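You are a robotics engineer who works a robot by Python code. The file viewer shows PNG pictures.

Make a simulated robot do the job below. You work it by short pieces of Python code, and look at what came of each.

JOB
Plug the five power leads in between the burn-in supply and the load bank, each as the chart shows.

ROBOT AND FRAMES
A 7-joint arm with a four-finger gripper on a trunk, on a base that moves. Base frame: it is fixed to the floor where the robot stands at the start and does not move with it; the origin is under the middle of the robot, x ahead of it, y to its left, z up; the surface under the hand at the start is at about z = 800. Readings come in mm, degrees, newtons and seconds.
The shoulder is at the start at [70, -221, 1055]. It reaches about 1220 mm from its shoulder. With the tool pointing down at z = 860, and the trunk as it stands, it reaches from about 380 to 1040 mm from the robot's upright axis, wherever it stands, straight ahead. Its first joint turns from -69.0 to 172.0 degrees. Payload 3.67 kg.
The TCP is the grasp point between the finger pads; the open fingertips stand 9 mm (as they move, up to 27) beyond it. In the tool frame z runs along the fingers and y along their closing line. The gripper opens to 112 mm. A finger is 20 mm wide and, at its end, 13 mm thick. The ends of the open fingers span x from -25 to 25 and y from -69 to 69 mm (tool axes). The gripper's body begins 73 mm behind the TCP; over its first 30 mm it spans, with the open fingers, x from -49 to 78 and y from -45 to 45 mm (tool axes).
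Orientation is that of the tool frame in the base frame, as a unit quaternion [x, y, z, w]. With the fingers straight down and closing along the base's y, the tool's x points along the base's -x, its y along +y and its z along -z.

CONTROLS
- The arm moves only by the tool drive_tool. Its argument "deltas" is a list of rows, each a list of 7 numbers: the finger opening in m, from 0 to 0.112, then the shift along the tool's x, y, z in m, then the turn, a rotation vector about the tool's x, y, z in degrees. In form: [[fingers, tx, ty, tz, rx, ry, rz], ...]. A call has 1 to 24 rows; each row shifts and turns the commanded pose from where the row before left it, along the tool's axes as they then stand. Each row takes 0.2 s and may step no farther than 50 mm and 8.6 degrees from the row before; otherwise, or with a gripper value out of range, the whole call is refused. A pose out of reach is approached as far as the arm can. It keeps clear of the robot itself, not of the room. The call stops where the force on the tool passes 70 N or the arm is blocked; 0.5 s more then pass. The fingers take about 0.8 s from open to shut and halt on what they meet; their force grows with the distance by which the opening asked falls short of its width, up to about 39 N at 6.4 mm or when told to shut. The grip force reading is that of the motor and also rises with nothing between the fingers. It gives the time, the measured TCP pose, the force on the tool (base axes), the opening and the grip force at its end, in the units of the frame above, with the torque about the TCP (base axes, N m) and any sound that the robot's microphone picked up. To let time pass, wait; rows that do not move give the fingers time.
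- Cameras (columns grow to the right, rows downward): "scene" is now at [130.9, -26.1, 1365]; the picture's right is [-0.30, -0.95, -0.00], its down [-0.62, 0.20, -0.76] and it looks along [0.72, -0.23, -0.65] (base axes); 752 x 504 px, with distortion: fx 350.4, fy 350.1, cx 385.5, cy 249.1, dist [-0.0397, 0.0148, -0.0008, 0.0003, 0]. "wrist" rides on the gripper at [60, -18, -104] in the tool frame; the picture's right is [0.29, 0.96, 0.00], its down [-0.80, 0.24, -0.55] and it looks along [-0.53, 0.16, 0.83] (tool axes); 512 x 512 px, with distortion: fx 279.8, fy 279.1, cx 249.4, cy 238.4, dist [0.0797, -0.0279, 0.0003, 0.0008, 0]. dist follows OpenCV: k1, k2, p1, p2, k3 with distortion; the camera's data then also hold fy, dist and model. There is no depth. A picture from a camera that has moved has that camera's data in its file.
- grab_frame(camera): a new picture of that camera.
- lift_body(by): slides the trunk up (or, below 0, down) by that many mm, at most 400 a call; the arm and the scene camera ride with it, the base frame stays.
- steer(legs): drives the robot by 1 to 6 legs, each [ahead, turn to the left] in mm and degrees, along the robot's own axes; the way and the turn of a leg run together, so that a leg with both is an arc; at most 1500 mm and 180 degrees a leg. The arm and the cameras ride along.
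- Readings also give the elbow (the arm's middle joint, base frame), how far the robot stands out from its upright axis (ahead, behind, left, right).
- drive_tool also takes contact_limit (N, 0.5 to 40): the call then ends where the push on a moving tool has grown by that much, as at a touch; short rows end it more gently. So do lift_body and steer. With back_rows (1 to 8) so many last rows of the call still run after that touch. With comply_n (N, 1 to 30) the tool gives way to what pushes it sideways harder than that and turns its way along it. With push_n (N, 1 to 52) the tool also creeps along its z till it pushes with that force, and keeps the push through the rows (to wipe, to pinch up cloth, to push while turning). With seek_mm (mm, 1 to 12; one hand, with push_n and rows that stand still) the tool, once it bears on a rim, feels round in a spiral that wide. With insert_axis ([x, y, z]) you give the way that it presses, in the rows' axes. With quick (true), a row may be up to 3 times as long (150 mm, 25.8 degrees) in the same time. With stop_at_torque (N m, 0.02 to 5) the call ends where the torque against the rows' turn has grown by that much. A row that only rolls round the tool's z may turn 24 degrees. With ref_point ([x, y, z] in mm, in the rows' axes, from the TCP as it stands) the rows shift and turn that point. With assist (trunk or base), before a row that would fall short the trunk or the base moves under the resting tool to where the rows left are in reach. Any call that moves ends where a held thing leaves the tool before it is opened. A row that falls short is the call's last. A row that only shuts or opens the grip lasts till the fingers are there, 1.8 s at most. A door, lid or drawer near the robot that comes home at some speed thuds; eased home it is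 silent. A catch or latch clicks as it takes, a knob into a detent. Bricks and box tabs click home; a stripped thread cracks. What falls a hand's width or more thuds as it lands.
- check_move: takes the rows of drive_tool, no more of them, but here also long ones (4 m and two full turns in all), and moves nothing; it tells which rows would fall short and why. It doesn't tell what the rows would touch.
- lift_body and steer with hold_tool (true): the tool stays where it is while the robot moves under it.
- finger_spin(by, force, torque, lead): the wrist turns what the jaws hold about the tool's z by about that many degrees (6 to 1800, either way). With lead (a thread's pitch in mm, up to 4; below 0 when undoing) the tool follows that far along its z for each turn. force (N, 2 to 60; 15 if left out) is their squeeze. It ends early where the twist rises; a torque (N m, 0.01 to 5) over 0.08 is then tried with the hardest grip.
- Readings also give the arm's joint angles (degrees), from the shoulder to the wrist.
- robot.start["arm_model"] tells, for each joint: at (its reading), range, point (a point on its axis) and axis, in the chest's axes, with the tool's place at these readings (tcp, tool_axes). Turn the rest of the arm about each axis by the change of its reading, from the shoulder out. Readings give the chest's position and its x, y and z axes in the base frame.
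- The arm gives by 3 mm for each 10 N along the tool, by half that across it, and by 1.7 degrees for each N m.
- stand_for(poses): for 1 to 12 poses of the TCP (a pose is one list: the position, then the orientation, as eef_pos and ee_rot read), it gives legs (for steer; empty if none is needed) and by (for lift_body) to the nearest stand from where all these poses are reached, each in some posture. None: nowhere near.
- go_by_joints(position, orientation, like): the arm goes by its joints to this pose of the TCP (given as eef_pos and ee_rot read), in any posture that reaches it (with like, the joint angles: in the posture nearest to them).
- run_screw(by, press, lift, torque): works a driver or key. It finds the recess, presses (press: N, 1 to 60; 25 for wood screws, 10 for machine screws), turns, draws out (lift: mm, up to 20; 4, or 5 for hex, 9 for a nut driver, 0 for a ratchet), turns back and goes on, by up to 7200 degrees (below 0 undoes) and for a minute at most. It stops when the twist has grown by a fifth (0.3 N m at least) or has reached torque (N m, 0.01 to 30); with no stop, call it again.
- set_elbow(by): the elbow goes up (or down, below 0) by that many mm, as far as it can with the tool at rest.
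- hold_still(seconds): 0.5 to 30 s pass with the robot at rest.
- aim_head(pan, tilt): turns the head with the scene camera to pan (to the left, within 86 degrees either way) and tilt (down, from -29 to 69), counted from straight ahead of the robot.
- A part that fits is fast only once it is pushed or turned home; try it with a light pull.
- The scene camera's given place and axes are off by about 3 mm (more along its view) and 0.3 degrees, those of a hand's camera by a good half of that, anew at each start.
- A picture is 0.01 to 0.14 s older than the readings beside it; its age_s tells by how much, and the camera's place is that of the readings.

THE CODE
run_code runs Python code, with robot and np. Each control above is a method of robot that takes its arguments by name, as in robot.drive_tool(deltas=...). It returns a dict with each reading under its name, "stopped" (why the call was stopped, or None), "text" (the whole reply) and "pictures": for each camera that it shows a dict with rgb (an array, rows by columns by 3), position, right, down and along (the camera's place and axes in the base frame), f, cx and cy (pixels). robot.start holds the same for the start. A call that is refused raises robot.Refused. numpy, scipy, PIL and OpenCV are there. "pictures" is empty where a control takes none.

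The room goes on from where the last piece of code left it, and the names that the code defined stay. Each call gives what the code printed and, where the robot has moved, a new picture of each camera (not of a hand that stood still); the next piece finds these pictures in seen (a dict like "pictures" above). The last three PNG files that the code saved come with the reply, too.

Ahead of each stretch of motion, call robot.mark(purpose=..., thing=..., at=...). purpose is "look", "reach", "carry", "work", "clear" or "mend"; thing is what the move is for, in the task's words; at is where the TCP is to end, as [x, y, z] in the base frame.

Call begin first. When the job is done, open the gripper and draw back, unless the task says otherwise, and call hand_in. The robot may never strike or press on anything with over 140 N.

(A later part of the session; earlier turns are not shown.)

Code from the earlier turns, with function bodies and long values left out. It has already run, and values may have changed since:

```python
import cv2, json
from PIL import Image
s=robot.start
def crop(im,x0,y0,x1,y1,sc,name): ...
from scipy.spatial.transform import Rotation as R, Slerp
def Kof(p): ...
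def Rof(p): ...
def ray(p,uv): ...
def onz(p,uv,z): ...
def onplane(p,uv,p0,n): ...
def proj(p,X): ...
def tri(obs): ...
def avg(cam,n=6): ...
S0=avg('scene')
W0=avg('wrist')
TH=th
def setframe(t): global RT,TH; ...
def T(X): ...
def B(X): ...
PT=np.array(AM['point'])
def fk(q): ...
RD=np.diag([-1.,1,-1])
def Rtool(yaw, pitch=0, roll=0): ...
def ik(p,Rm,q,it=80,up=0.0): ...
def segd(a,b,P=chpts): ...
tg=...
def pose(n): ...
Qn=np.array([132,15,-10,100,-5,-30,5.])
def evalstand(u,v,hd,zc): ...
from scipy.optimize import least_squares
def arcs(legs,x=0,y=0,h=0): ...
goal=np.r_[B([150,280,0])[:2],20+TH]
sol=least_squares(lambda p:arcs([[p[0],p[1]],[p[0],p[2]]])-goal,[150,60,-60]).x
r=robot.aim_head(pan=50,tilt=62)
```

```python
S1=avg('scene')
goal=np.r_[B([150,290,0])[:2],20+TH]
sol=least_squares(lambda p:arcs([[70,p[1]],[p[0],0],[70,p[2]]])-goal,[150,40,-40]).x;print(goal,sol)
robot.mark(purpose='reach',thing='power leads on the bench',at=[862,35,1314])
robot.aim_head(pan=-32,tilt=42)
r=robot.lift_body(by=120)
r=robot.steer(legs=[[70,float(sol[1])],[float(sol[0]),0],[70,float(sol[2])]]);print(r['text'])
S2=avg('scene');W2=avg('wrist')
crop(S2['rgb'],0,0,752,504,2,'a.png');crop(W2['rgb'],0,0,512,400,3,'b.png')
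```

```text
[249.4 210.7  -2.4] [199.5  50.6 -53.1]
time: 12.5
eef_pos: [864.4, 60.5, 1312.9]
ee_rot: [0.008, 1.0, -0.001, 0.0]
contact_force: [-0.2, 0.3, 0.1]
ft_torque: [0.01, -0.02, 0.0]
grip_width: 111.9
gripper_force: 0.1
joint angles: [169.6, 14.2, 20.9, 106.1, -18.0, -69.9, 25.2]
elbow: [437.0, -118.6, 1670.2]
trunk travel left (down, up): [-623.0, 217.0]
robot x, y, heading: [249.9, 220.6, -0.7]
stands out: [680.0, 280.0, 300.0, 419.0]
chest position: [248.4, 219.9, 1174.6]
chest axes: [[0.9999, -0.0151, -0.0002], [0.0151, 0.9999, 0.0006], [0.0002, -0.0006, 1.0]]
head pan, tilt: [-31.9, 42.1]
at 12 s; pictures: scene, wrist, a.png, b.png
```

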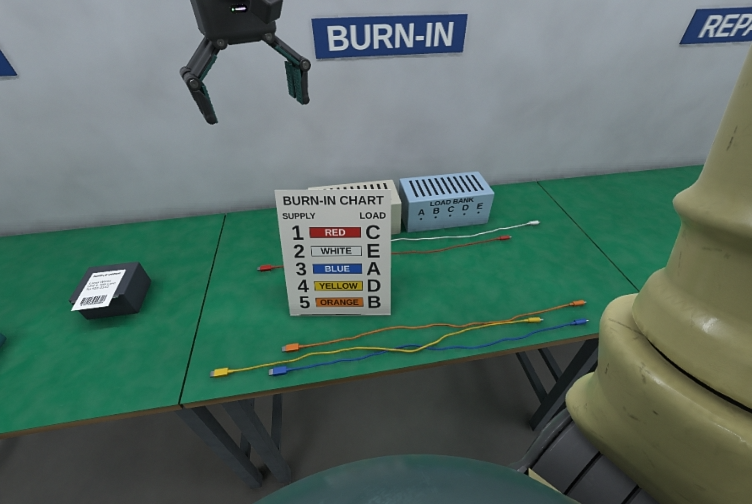

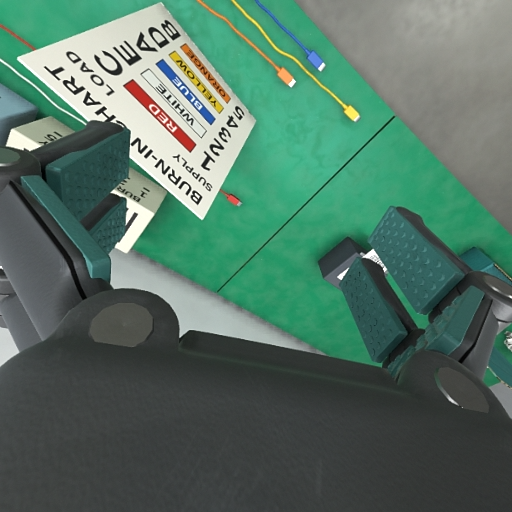

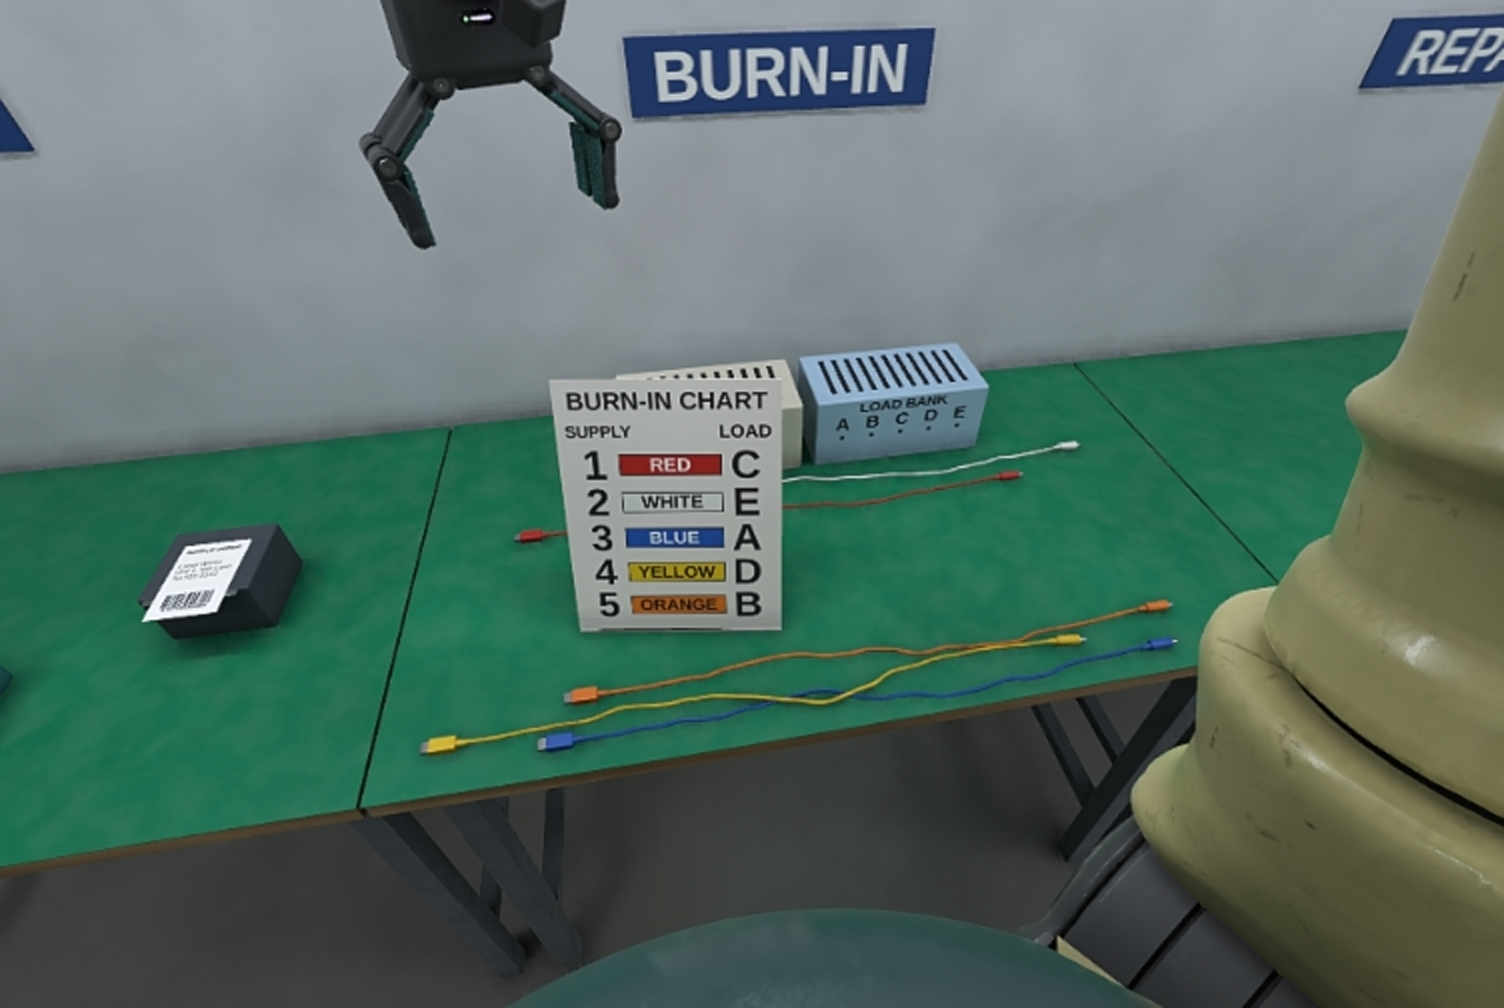

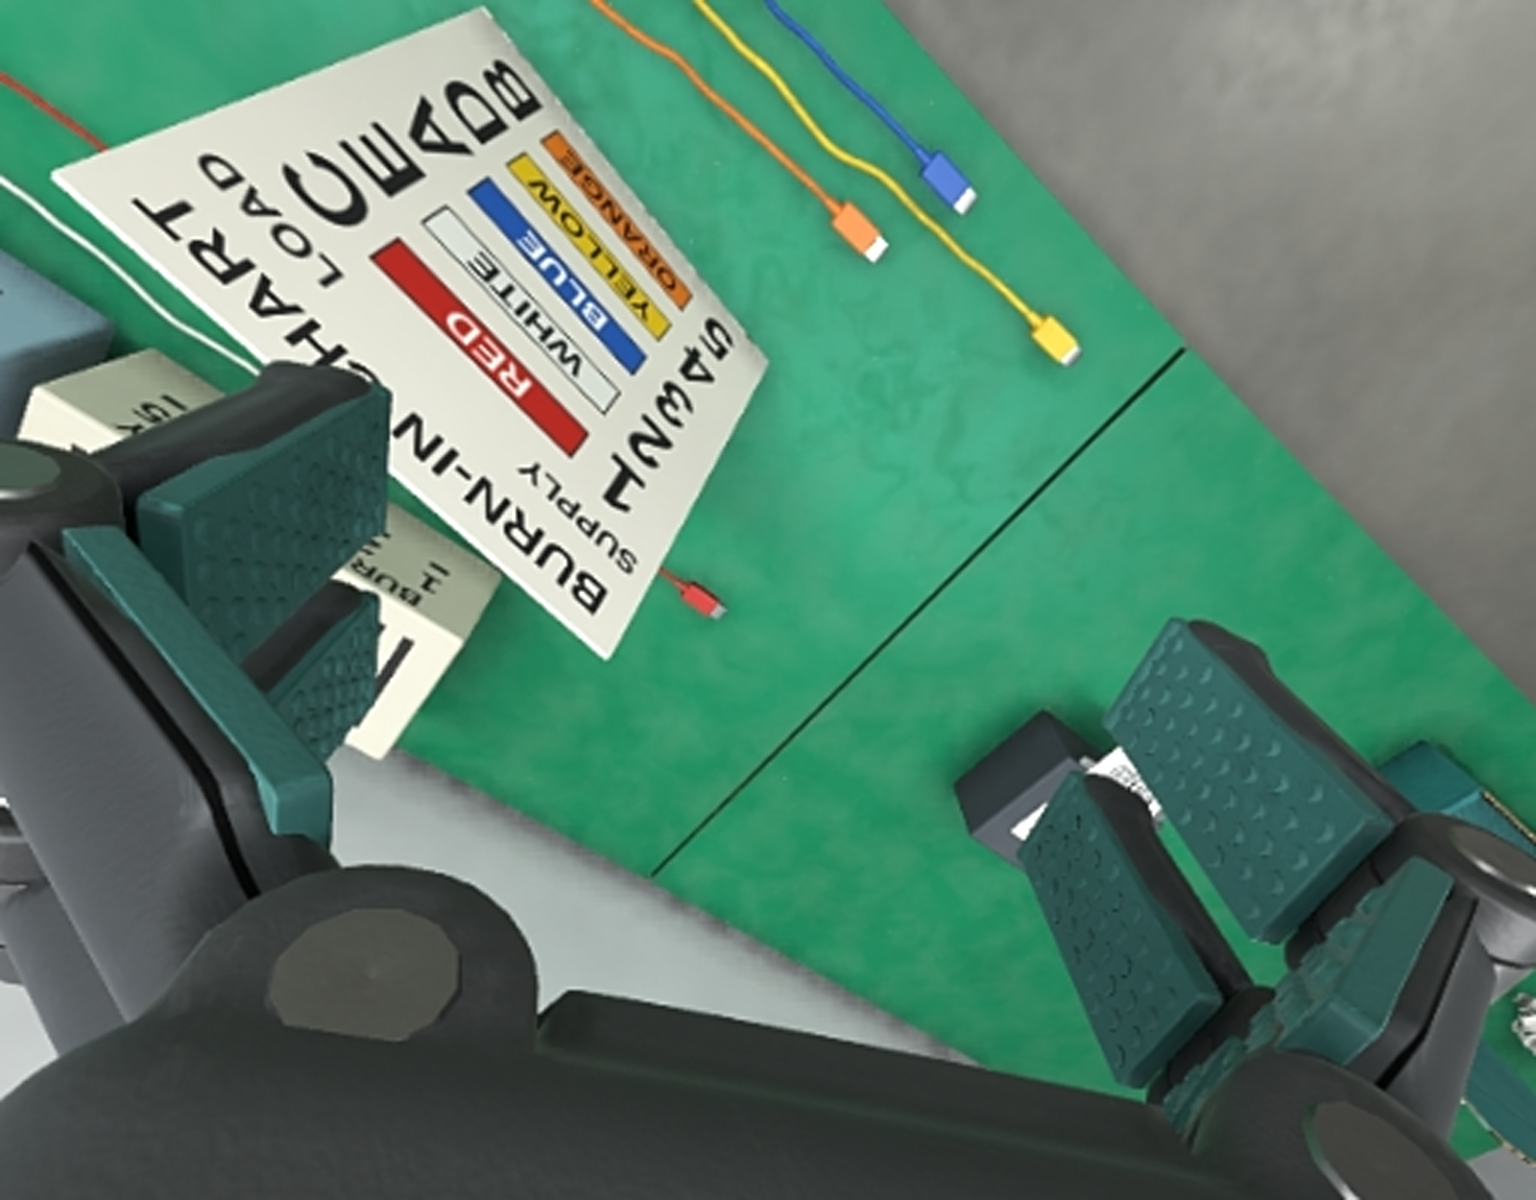

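```python
def U(x,y,sc=1,x0=0,y0=0): return ((x+.5)/sc-.5+x0,(y+.5)/sc-.5+y0)
views=dict(S0=S0,S1=S1,S2=S2,W0=W0,W2=W2)
OBS=dict(
 chTL=dict(S0=U(97,73,4,220,90),S2=U(550,380,2),W2=U(607,655,3)),
 chTR=dict(S0=U(491,108,4,220,90),S2=U(781,380,2),W2=U(55,173,3)),
 chBL=dict(S0=U(122,568,4,220,90),S2=U(581,630,2),W2=U(769,361,3),W0=U(939,808,3),S1=(666,133)),
 chBR=dict(S0=U(469,627,4,220,90),S2=U(781,629,2),W2=U(486,7,3),W0=U(731,593,3),S1=(732.5,226)),
 seamF=dict(S0=U(269,553,2),S2=U(360,808,2),W2=U(1184,349,3),S1=(541.5,85.5)),
 seamB=dict(S0=U(479,306,2),S2=U(450,429,2),W2=U(653,875,3)),
 seamBR=dict(S0=U(1101,329,2),S2=U(1076,363,2)),
 oU=dict(S0=U(355,138,4,150,220),S2=U(584,694,2),W2=U(856,227,3),W0=U(1027,729,3)),
 yU=dict(S0=U(96,162,4,150,220),S2=U(443,744,2),W2=U(1054,339,3)),
 bU=dict(S0=U(277,196,4,150,220),S2=U(559,740,2),W2=U(945,178,3)),
 rU=dict(S2=U(532,536,2),W2=U(701,598,3)),
 yB=dict(S0=U(1305,229,4,150,220),S2=U(1069,639,2),W0=U(259,35,3)),
 oB=dict(S0=U(1536,209,4,150,220),S2=U(1156,606,2)),
 bB=dict(S0=U(1506,272,4,150,220),S2=U(1161,644,2)),
 rB=dict(S0=U(1060,460,4,220,90),S2=U(1009,475,2)),
 wB=dict(S0=U(1218,430,4,220,90),S2=U(1068,445,2)),
 A=dict(S0=U(732,338,4,220,90),S2=U(842,438,2)),
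 E=dict(S0=U(975,348,4,220,90),S2=U(957,425,2)),
 supBR=dict(S0=U(652,387,4,220,90),W2=U(156,350,3),W0=U(393,801,3)),
 s5=dict(S0=U(598,332,4,220,90),W2=U(174,404,3)),
)
def corr(p,c):
    q=dict(p);Rm=Rof(p);u_,_,vt=np.linalg.svd(Rm);Rm=u_@vt
    q['position']=np.array(p['position'],float)+Rm@c[:3];Rm=Rm@R.from_rotvec(np.radians(c[3:6])).as_matrix()
    q['right'],q['down'],q['along']=Rm.T;return q
CAL=dict(S=np.zeros(6),W=np.zeros(6))
def BA(extra=None,verbose=True):
    names=[n for n in OBS if len(OBS[n])>1]
    X0=np.array([tri([(views[v],uv) for v,uv in OBS[n].items()])[0] for n in names])
    def res(x):
        c=dict(S=x[:6],W=x[6:12]);X=x[12:].reshape(-1,3);out=[x[:6]/[3,3,4,.3,.3,.3],x[6:12]/[1.7,1.7,2.2,.17,.17,.17]]
        for v in views:
            idx=[i for i,n in enumerate(names) if v in OBS[n]]
            if idx: out.append(((proj(corr(views[v],c[v[0]]),X[idx])-np.array([OBS[names[i]][v] for i in idx]))/0.4).ravel())
        if extra: out.append(extra(c,dict(zip(names,X))))
        return np.concatenate(out)
    so=least_squares(res,np.r_[np.zeros(12),X0.ravel()],loss='soft_l1')
    CAL['S']=so.x[:6];CAL['W']=so.x[6:12];P=dict(zip(names,so.x[12:].reshape(-1,3)))
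    sd=np.sqrt(np.diag(np.linalg.inv(so.jac.T@so.jac)))
    with np.printoptions(precision=2): print('rms',np.sqrt(np.mean(so.fun**2)),CAL,sd[:12])
    if verbose:
        for n in names: print(n,T(P[n]))
    return P
P=BA()
```

```text
rms 0.7211325056936154 {'S': array([ 2.68,  1.4 , -0.86, -0.48,  0.22,  0.05]), 'W': array([-0.45, -0.42, -1.89,  0.16, -0.07, -0.11])} [2.3  2.09 1.87 0.15 0.13 0.07 1.3  1.48 2.36 0.15 0.13 0.1 ]
chTL [ 914.3  411.5 1086.4]
chTR [ 875.1  176.5 1085.1]
chBL [811.3 429.3 803.4]
chBR [770.5 194.8 804.7]
seamF [636.1 645.8 795.7]
seamB [1260.2  644.5  800.9]
seamBR [1259.9 -453.4  803.2]
oU [719.1 422.6 808. ]
yU [685.2 568.6 807.9]
bU [667.9 448.3 808. ]
rU [981.  496.5 806.4]
yB [ 690.8 -135.2  806.9]
oB [ 717.4 -268.2  805.8]
bB [ 662.6 -238.3  809.8]
rB [ 981.  -191.8  808.4]
wB [1030.9 -313.7  808.7]
A [1060.2   46.2  850.3]
E [1058.4 -132.3  851.6]
supBR [1065.7  107.1  801.9]
s5 [1063.5  145.4  849.7]
at 12 s; pictures: none, as the robot has not moved
```

```python
from scipy.interpolate import PchipInterpolator, CubicSpline
ZT=802.
CH=np.array([T(P[k]) for k in ('chBL','chBR','chTR','chTL')])
chpts=np.array([(CH[0]*a+CH[1]*(1-a))*(1-b)+(CH[3]*a+CH[2]*(1-a))*b for a in np.linspace(0,1,24) for b in np.linspace(0,1,28)])
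LAST=r
def cur(rr=None):
    rr=rr or LAST;return T(rr['eef_pos']),RT.T@R.from_quat(rr['ee_rot']).as_matrix()
def ypr(Rm): return R.from_matrix(Rm@RD).as_euler('ZYX',degrees=True)
def chest(rr=None):
    rr=rr or LAST;return T(rr['chest position']),RT.T@np.array(rr['chest axes']).T
def armpts(q):
    c,Rc=chest();x,Rm,pts,_=fk(q);return pts@Rc.T+c,Rc@x+c
def clear(q):
    Pq,x=armpts(q);return round(segd(Pq[4],Pq[5],chpts)),round(segd(Pq[5],x,chpts))
def show(rr=None):
    rr=rr or LAST;p,Rm=cur(rr)
    known={'stopped','text','pictures','time','eef_pos','ee_rot','contact_force','ft_torque','grip_width','gripper_force','joint angles','elbow','trunk travel left (down, up)','robot x, y, heading','stands out','chest position','chest axes','head pan, tilt'}
    print('t',rr['time'],'p',p,'ypr',ypr(Rm),'F',T(rr['contact_force']),'M',np.round(T(rr['ft_torque']),2).tolist(),'w',rr['grip_width'],'gf',rr['gripper_force'],'stop',rr['stopped'])
    print('   q',rr['joint angles'],'chest z',rr['chest position'][2],'clear',clear(rr['joint angles']),{k:v for k,v in rr.items() if k not in known})
def plan(wps,vmax=42,wmax=7.5,nmin=2,rad=60):
    # wps: list of (pos,(yaw,pitch,roll)); corners rounded, eased speed
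    p0,R0=cur();K=[np.r_[p0,ypr(R0)]]+[np.r_[np.array(p,float),np.array(list(a)+[0]*(3-len(a)),float)] for p,a in wps]
    K=np.array(K);pts=[K[0]]
    for i in range(1,len(K)-1):
        a,b,c=K[i-1],K[i],K[i+1];fa=min(.5,rad/max(np.linalg.norm((a-b)[:3]),1e-6));fc=min(.5,rad/max(np.linalg.norm((c-b)[:3]),1e-6))
        A_=b+(a-b)*fa;C_=b+(c-b)*fc
        for t in np.linspace(0,1,12): pts.append((1-t)**2*A_+2*t*(1-t)*b+t*t*C_)
    pts.append(K[-1]);pts=np.array(pts);d=np.diff(pts,axis=0)
    cost=np.maximum(np.linalg.norm(d[:,:3],axis=1)/vmax,np.linalg.norm(d[:,3:],axis=1)/wmax)+1e-9;sc=np.r_[0,np.cumsum(cost)]
    n=nmin
    while True:
        w=np.minimum(1,np.minimum(np.arange(1,n+1)/2.5,np.arange(n,0,-1)/3))
        if w.sum()>=sc[-1]:break
        n+=1
    ss=np.cumsum(w)/w.sum()*sc[-1]
    out=np.array([np.interp(ss,sc,pts[:,j]) for j in range(6)]).T
    return [(o[:3],Rtool(*o[3:])) for o in out]
def torows(poses,g):
    p,Rm=cur();rows=[]
    for i,(pn,Rn) in enumerate(poses):
        gi=g(i,len(poses)) if callable(g) else g
        rows.append([gi/1000.]+list(map(float,Rm.T@(pn-p)/1000))+list(map(float,R.from_matrix(Rm.T@Rn).as_rotvec(degrees=True))));p,Rm=pn,Rn
    return rows
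def predict(poses):
    c,Rc=chest();q=LAST['joint angles'];cl=[]
    for p,Rm in poses:
        q,e=ik(Rc.T@(p-c),Rc.T@Rm,q);cam=np.linalg.norm(chpts-(p+Rm@[60,-18,-115]),axis=1).min();cl.append(clear(q)+(round(cam),))
    print('pred q',q,'min clear fore,hand,cam',np.min(cl,0),'rows',len(poses))
def drive(rows,**kw):
    global LAST
    for i in range(0,len(rows),24):
        LAST=robot.drive_tool(deltas=rows[i:i+24],**kw)
        if LAST['stopped']:break
    show();return LAST
def go(wps,g,dry=False,vmax=42,wmax=7.5,nmin=2,rad=60,**kw):
    ps=plan(wps,vmax,wmax,nmin,rad);rows=torows(ps,g)
    if dry: predict(ps);print(robot.check_move(deltas=rows[:24])['text']);return
    return drive(rows,**kw)
def mark(pu,th,p): robot.mark(purpose=pu,thing=th,at=[float(x) for x in B(p)])
def snap(name,n=5):
    p=avg('wrist' if name[0]=='W' else 'scene',n);p['rd']={k:v for k,v in LAST.items() if k!='pictures'};views[name]=p;return p
wp=[([1010,362,1215],(75,)),([1015,360,1010],(90,))]
go(wp,30,dry=True)
mark('reach','white lead, USB plug',[1020,360,835])
go(wp,30)
W3=snap('W3');S3=snap('S3');crop(W3['rgb'],0,0,512,400,3,'a.png')
```

```text
pred q [131.   26.9  27.8  89.1 -46.  -58.7 -39.8] min clear fore,hand,cam [181 106 141] rows 14
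every row is in reach
t 15.8 p [1014.6  362.1 1011. ] ypr [89.8 -0.1  0.1] F [-1.1 -0.3 -0.3] M [-0.01, -0.02, -0.01] w 30.0 gf 0.0 stop None
   q [131.1, 26.6, 27.5, 89.0, -45.5, -58.5, -40.0] chest z 1175.0 clear (181, 107) {"joints allow a turn about the tool's z of": [270.0, -140.0]}
at 16 s; pictures: scene, wrist, a.png
```

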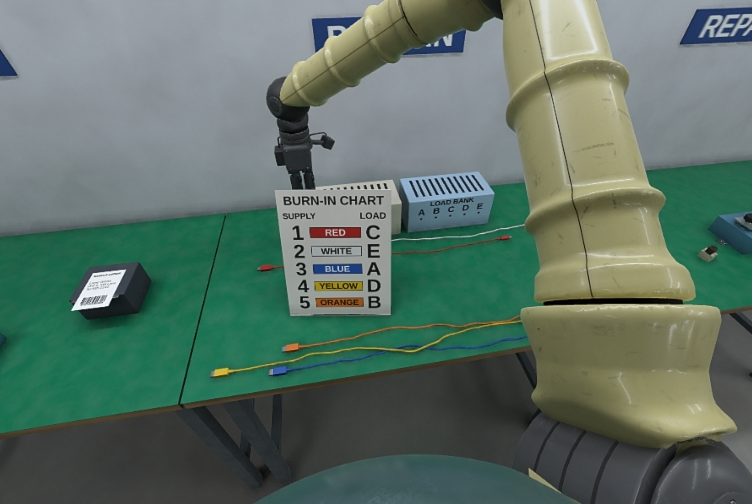

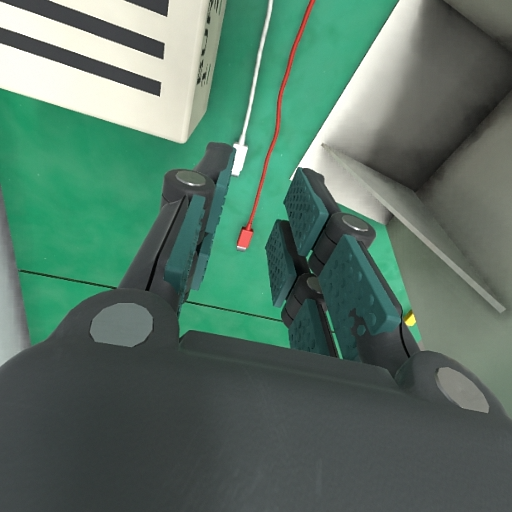

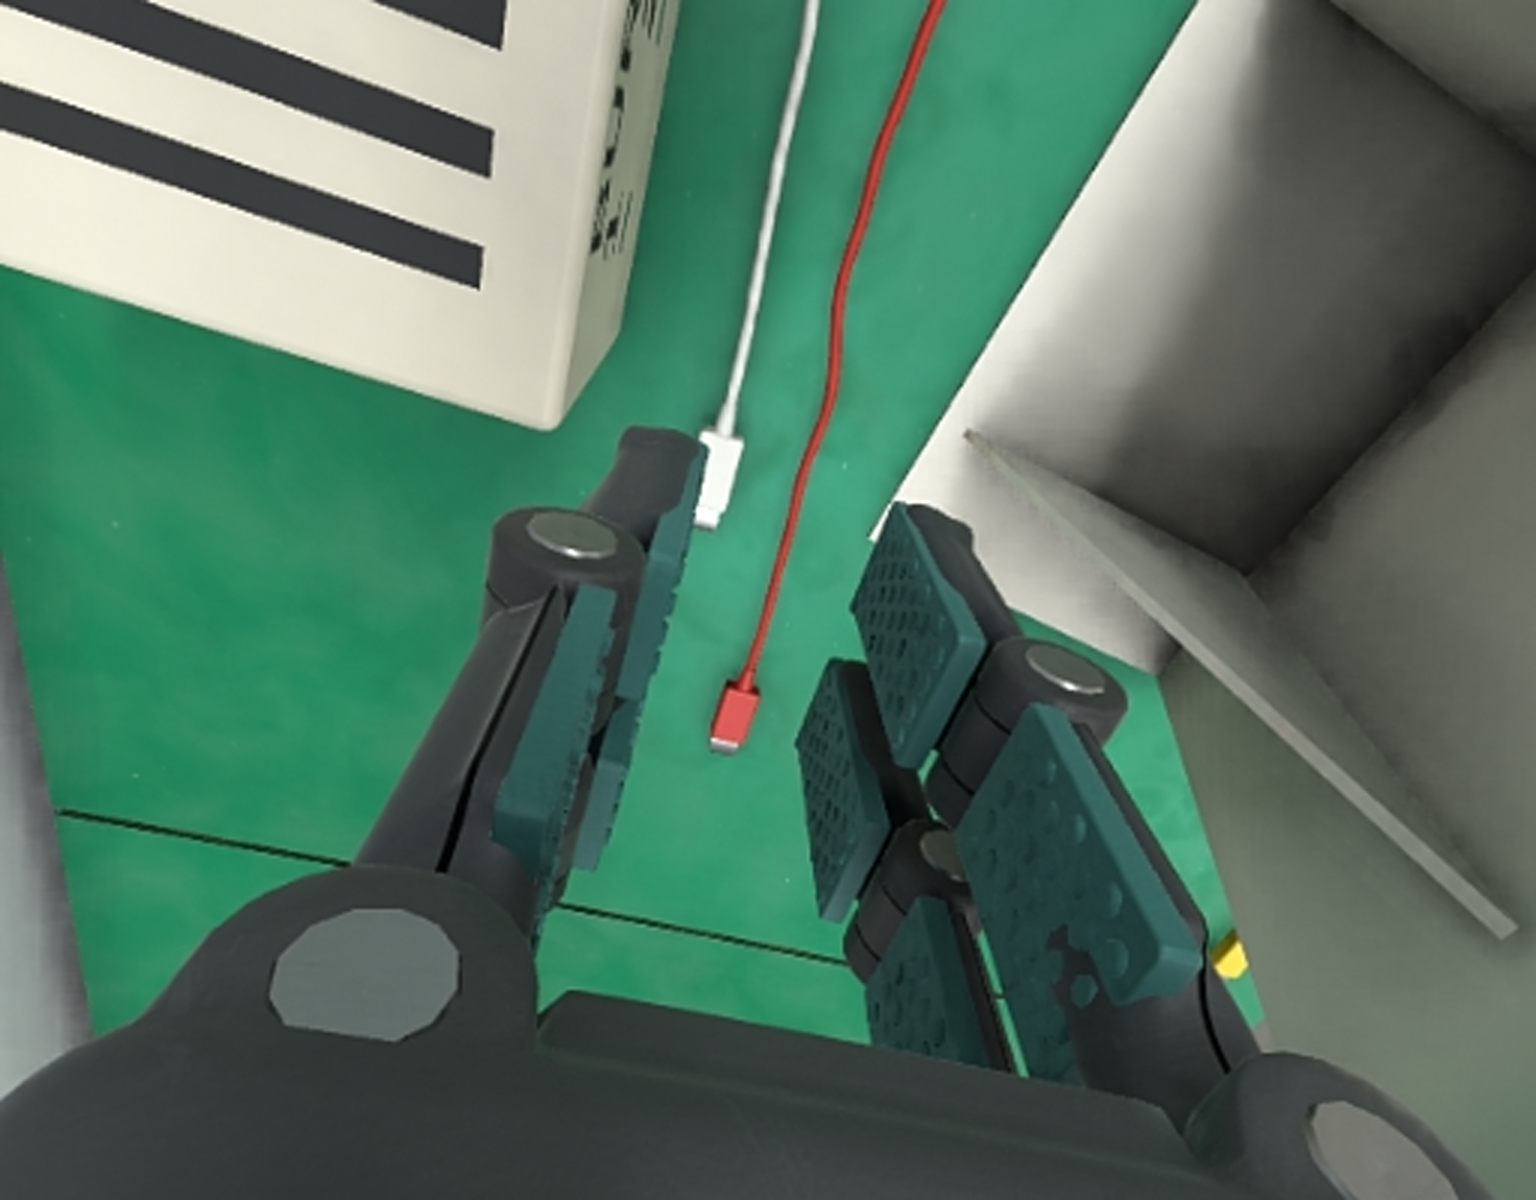

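```python
def C(n): return corr(views[n],CAL[n[0]])
def ortho(p,c,ax1,ax2,h1,h2,sc,name=None,grid=10,frame=None):
    # picture on a plane (bench axes): columns along ax1, rows along ax2
    c=np.array(c,float);ax1=np.array(ax1,float);ax2=np.array(ax2,float)
    a,b=np.meshgrid(np.arange(-h1*sc,h1*sc+1)/sc,np.arange(-h2*sc,h2*sc+1)/sc)
    X=c+a[...,None]*ax1+b[...,None]*ax2
    Xc=(B(X.reshape(-1,3))-p['position'])@Rof(p);x=Xc[:,0]/Xc[:,2];y=Xc[:,1]/Xc[:,2];k1,k2,p1,p2,_=p['dist'];r2=x*x+y*y;f=1+k1*r2+k2*r2*r2
    mx=(x*f+2*p1*x*y+p2*(r2+2*x*x))*p['f']+p['cx'];my=(y*f+p1*(r2+2*y*y)+2*p2*x*y)*p['fy']+p['cy']
    im=cv2.remap(p['rgb'],mx.reshape(a.shape).astype('f'),my.reshape(a.shape).astype('f'),cv2.INTER_CUBIC)
    if name:
        o=im.copy();c1=c@ax1;c2=c@ax2;s1=np.sign(ax1.sum());s2=np.sign(ax2.sum())
        for k in np.arange(np.ceil((c1-h1)/grid)*grid,c1+h1,grid):
            x_=int(round((k-c1+h1)*sc));cv2.line(o,(x_,0),(x_,o.shape[0]),(255,0,255),1)
        for k in np.arange(np.ceil((c2-h2)/grid)*grid,c2+h2,grid):
            y_=int(round((k-c2+h2)*sc));cv2.line(o,(0,y_),(o.shape[1],y_),(255,0,255),1)
        o=cv2.addWeighted(o,.35,im,.65,0)
        for k in np.arange(np.ceil((c1-h1)/grid)*grid,c1+h1,grid): cv2.putText(o,'%d'%(k*s1),(int((k-c1+h1)*sc)+2,12),0,.42,(255,0,255),1)
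        for k in np.arange(np.ceil((c2-h2)/grid)*grid,c2+h2,grid): cv2.putText(o,'%d'%(k*s2),(2,int((k-c2+h2)*sc)-2),0,.42,(255,0,255),1)
        Image.fromarray(o).save(name)
    return im
def top(n,u,v,z,h1=40,h2=30,sc=10,name='a.png',grid=10): return ortho(C(n),[u,v,z],[0,-1,0],[-1,0,0],h1,h2,sc,name,grid)
def intool(n,X): p,Rm=cur(views[n]['rd']);return (T(X)-p)@Rm
def ontool(n,uv,axis,val):
    p,Rm=cur(views[n]['rd']);e=np.eye(3)[axis];return intool(n,onplane(C(n),uv,B(p+Rm@e*val),B(Rm@e)))
OBS['rU']['W3']=U(735,711,3);OBS['seamB']['W3']=U(60,812,3)
OBS['supBL']=dict(W3=U(620,331,3),W2=U(501,571,3))
OBS['supTL']=dict(W3=U(550,428,3),W2=U(464,637,3))
OBS['s1']=dict(W3=U(625,208,3),W2=U(439,568,3))
P=BA()
print('wU',T(onz(C('W3'),U(718,470,3),811)))
for uv in [(903,503),(850,608),(830,660),(796,742),(965,645),(900,765)]: print(ontool('W3',U(*uv,3),1,15))
top('W3',1000,430,811,100,70,7,'a.png')
crop(S3['rgb'],230,30,400,200,6,'b.png')
Pq,x=armpts(LAST['joint angles']);print(Pq,x,proj(C('S3'),B(Pq[4:])), np.linalg.norm(B(Pq[5])-S3['position']),(B(Pq[5])-S3['position'])@S3['along'])
```

```text
rms 0.9278302581749223 {'S': array([ 1.5 ,  1.35, -1.97, -0.42,  0.2 ,  0.06]), 'W': array([ 0.5 ,  0.22, -1.83,  0.07, -0.09, -0.09])} [2.02 1.99 1.64 0.14 0.11 0.07 1.08 1.41 2.16 0.12 0.12 0.09]
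chTL [ 914.   412.7 1088.1]
chTR [ 875.1  178.1 1086.1]
chBL [811.9 431.  804. ]
chBR [771.4 196.1 804.7]
seamF [636.8 647.8 795.9]
seamB [1273.   652.3  796.7]
seamBR [1261.  -452.5  804.4]
oU [719.7 424.3 808.6]
yU [685.8 570.4 808.5]
bU [668.5 450.1 808.6]
rU [982.3 498.3 806.7]
yB [ 691.2 -133.7  807.7]
oB [ 718.1 -267.3  806.4]
bB [ 663.1 -237.3  810.3]
rB [ 981.7 -190.7  809.4]
wB [1031.8 -312.7  809.8]
A [1060.6   47.6  851.7]
E [1059.  -131.1  852.9]
supBR [1066.1  108.5  803.2]
s5 [1063.5  147.2  851.2]
supBL [1062.1  362.7  803.9]
supTL [1064.   366.2  913.1]
s1 [1062.9  324.4  847.8]
wU [1018.2  396.1  811. ]
[25.6 15.  19. ]
[ 4.5 15.  24.2]
[-5.7 15.  23.3]
[-24.5  15.   23.5]
[ 25.7  15.  -26. ]
[  7.9  15.  -25. ]
[[ 260.5  197.7 1175. ]
 [ 291.9  118.4 1175.1]
 [ 415.3   92.1 1266.8]
 [ 723.    54.8 1461.2]
 [ 835.9  148.6 1402.8]
 [1015.   361.6 1232.4]
 [1015.   361.7 1177.4]] [1014.9  361.9 1010.9] [[418.8  11.1]
 [288.5  99.8]
 [293.1 126.2]] 784.4145966575096 701.2351696709736
at 16 s; pictures: a.png, b.png
```

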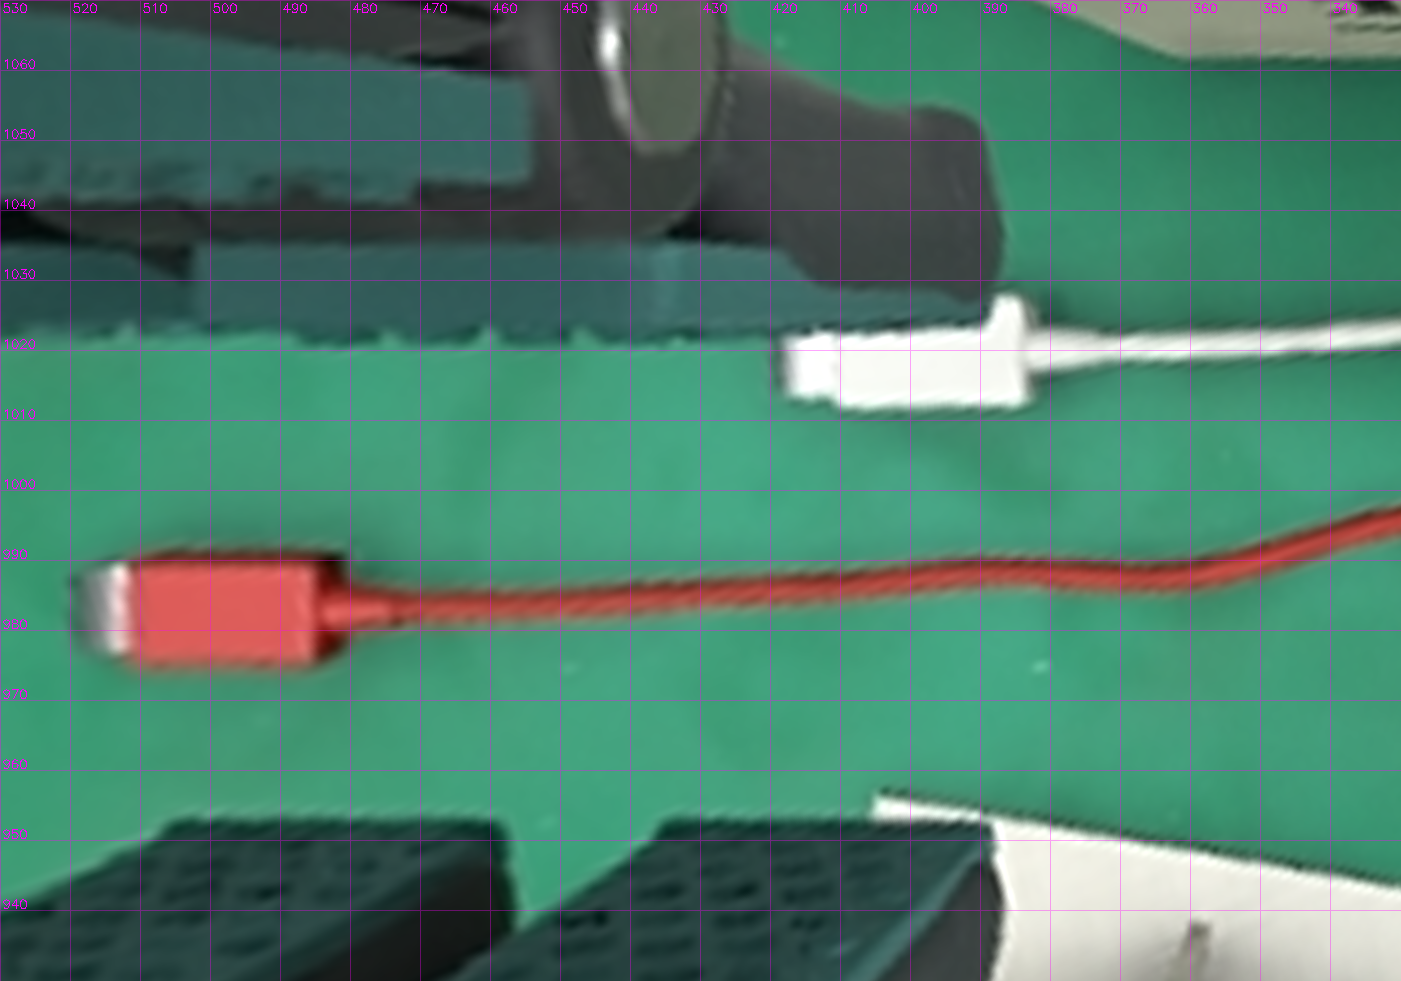

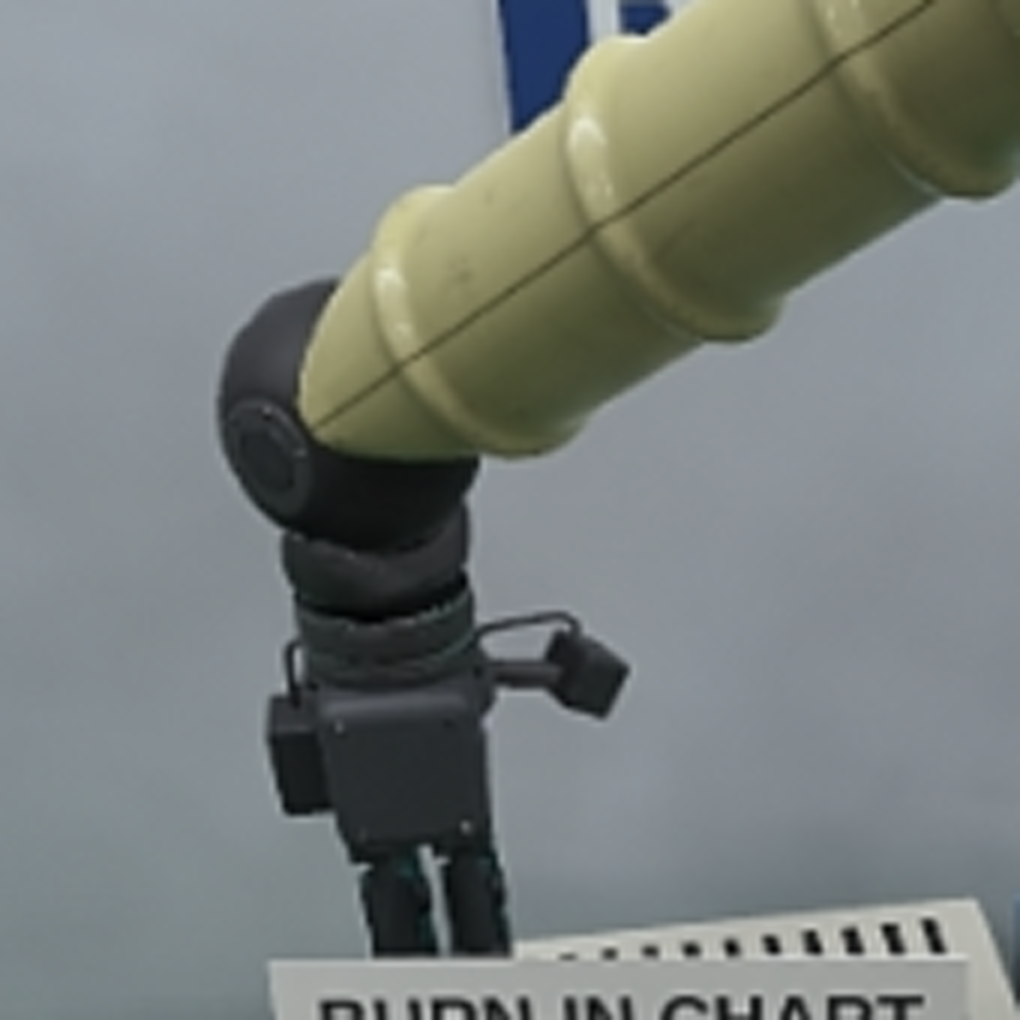

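```python
views['S0']['rd']=views['W0']['rd']={k:v for k,v in s.items() if k!='pictures'}
views['S2']['rd']=views['W2']['rd']={k:v for k,v in r.items() if k!='pictures'}
for uv in [(1175,620),(1103,720),(1072,772),(1018,850)]: print(ontool('W0',U(*uv,3),1,56))
for uv in [(390,390),(388,530),(380,597),(378,700)]: print(ontool('W0',U(*uv,3),1,-56))
for uv in [(365,972),(1385,1170),(572,535),(1065,668)]: print('cap',ontool('W3',U(*uv,3),0,26))
p,Rm=cur(views['S2']['rd'])
im=ortho(C('S2'),p+Rm@[22,0,-60],-Rm[:,1],Rm[:,2],90,80,6)
for y in (-45,0,45): cv2.line(im,(int((90+y)*6),0),(int((90+y)*6),960),(255,0,255),1)
for z in (-73,-83,0,9): cv2.line(im,(0,int((z+140)*6)),(1080,int((z+140)*6)),(255,0,255),1)
Image.fromarray(im).save('a.png')
c,Rc=chest()
for nm,pp,a in [('wU',[1018,379,830],(90,0,0)),('wU',[1018,379,830],(90,0,-3)),('s2',[1005,280,872],(0,0,0)),('s1',[1005,325,872],(0,0,0)),('rU',[982,480,830],(90,0,0)),('rU',[982,480,830],(90,3,3))]:
    for up in (0,.3):
        q,e=ik(Rc.T@(pp-c),Rc.T@Rtool(*a),LAST['joint angles'],up=up);print(nm,a,up,q,clear(q),armpts(q)[0][3],armpts(q)[0][5])
p,Rm=cur();q,e=ik(Rc.T@(p-c),Rc.T@Rm,LAST['joint angles'],up=.3);print(q,armpts(q)[0][3],T(LAST['elbow']))
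```

```text
[23.4 56.   2.5]
[ 4.6 56.   3.7]
[-5.5 56.   3. ]
[-24.   56.    3.7]
[ 20.2 -56.   12.2]
[ -1.  -56.   14.4]
[-11.5 -56.   12.6]
[-32.6 -56.   14.9]
cap [ 26.  -27.7 -80.3]
cap [ 26.   26.9 -80. ]
cap [ 26.  -27.8 -26.7]
cap [ 26.   26.8 -25.6]
wU (90, 0, 0) 0 [117.2  23.   25.7  86.1 -49.4 -46.1 -37.3] (82, 113) [ 776.4  107.6 1367.3] [1017.9  379.  1051.5]
wU (90, 0, 0) 0.3 [122.    2.9   0.6  86.1  -3.6 -35.9 -67.7] (73, 113) [ 729.4  263.1 1419. ] [1017.9  379.  1051.5]
wU (90, 0, -3) 0 [118.4  22.1  24.1  88.  -51.8 -42.6 -34.4] (73, 102) [ 772.4  113.3 1377.4] [1006.3  379.  1051.2]
wU (90, 0, -3) 0.3 [122.7   3.    1.1  88.   -6.7 -32.  -64.8] (65, 102) [ 726.6  261.5 1424.9] [1006.3  379.  1051.2]
s2 (0, 0, 0) 0 [128.7  18.1   5.8  94.1 -26.8 -37.2  32.9] (101, 111) [ 730.8  122.3 1456.3] [1005.   280.  1093.5]
s2 (0, 0, 0) 0.3 [128.8   7.8  -4.6  94.1  -2.3 -34.3  14.6] (98, 111) [ 713.4  205.9 1469.2] [1005.   280.  1093.5]
s1 (0, 0, 0) 0 [127.3  14.9   7.8  92.2 -25.2 -38.   34.8] (94, 104) [ 732.4  154.3 1451.6] [1005.   325.  1093.5]
s1 (0, 0, 0) 0.3 [127.8   5.1  -2.5  92.2  -2.  -35.5  17.7] (92, 104) [ 711.   232.6 1463.3] [1005.   325.  1093.5]
rU (90, 0, 0) 0 [115.9  14.8  28.6  84.7 -47.3 -46.  -31. ] (46, 101) [ 772.2  183.3 1367.2] [ 981.9  480.  1051.5]
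rU (90, 0, 0) 0.3 [121.4  -3.9   4.6  84.7  -3.2 -36.7 -60. ] (59, 101) [ 706.9  323.9 1414.5] [ 981.9  480.  1051.5]
rU (90, 3, 3) 0 [114.6  14.   29.2  81.8 -45.2 -51.4 -32.8] (54, 118) [ 774.4  192.6 1358. ] [ 993.5  491.6 1050.9]
rU (90, 3, 3) 0.3 [120.3  -4.7   4.2  81.8  -3.8 -42.5 -59.2] (70, 118) [ 708.4  332.2 1404.5] [ 993.5  491.6 1050.9]
[136.8   2.6  -1.6  89.   -1.  -47.8 -70.4] [ 656.6  236.2 1528.4] [ 722.2   55.1 1462.5]
at 16 s; pictures: a.png
```

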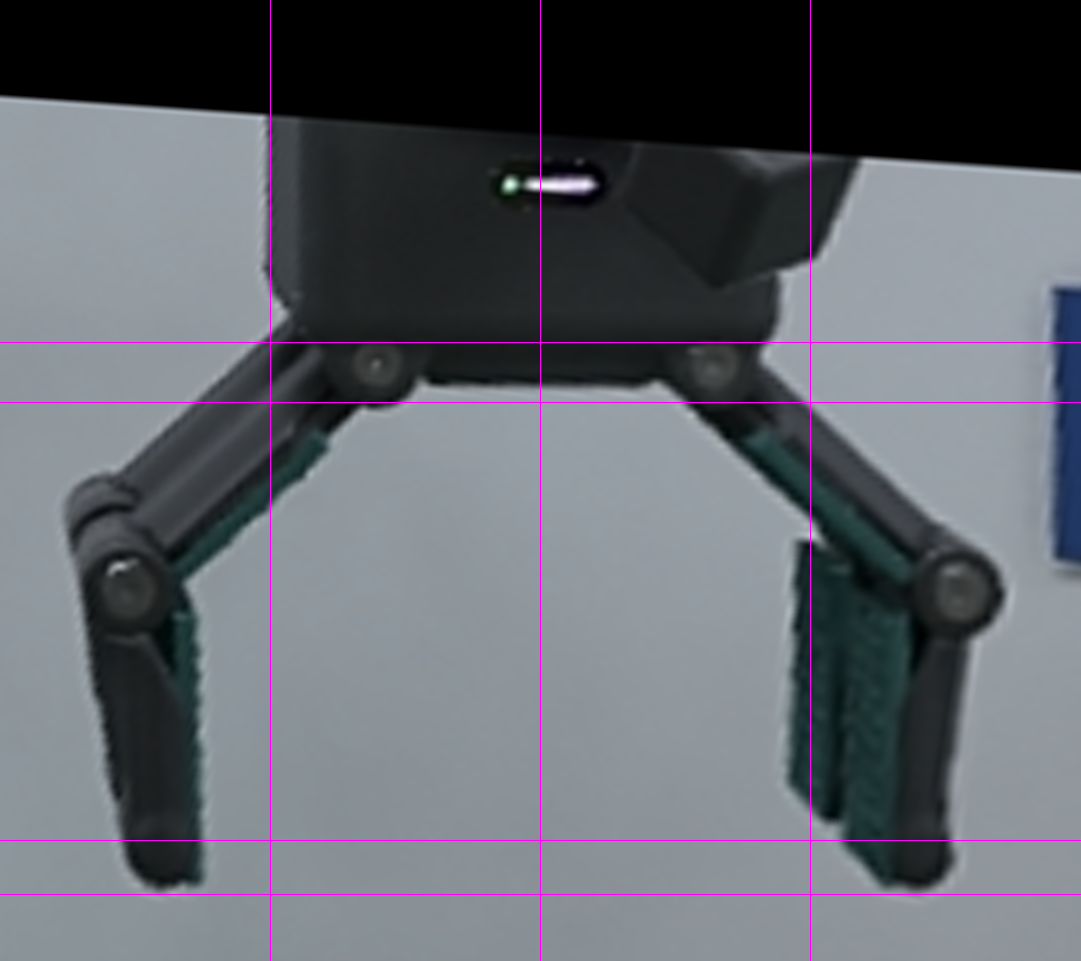

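```python
mark('reach','white lead, USB plug',[1018,379,830])
go([([1016,377,868],(91,))],30,vmax=35)
W4=snap('W4');crop(W4['rgb'],100,20,400,330,4,'a.png')
top('W4',1015,390,809,50,50,10,'b.png')
for n in ('W0','W2','W3','W4'):
    p,Rm=cur(views[n]['rd']);print(n,np.round((T(views[n]['position'])-p)@Rm,2).tolist(),np.round(R.from_matrix(Rm.T@RT.T@Rof(views[n])).as_rotvec(degrees=True),3).tolist())
```

```text
t 17.6 p [1016.2  375.1  866.1] ypr [91.4 -0.2 -0.1] F [ 0.5 -0.1  0. ] M [0.03, -0.01, 0.0] w 30.0 gf 0.0 stop None
   q [120.3, 23.9, 26.0, 87.6, -48.9, -48.0, -38.9] chest z 1175.3 clear (95, 106) {"joints allow a turn about the tool's z of": [270.0, -140.0]}
W0 [58.8, -18.41, -104.76] [-29.063, -21.459, 71.074]
W2 [58.51, -18.65, -104.96] [-29.042, -21.384, 71.01]
W3 [60.21, -20.16, -104.7] [-28.906, -21.472, 70.909]
W4 [58.68, -19.5, -104.15] [-28.949, -21.475, 71.022]
at 18 s; pictures: scene, wrist, a.png, b.png
```

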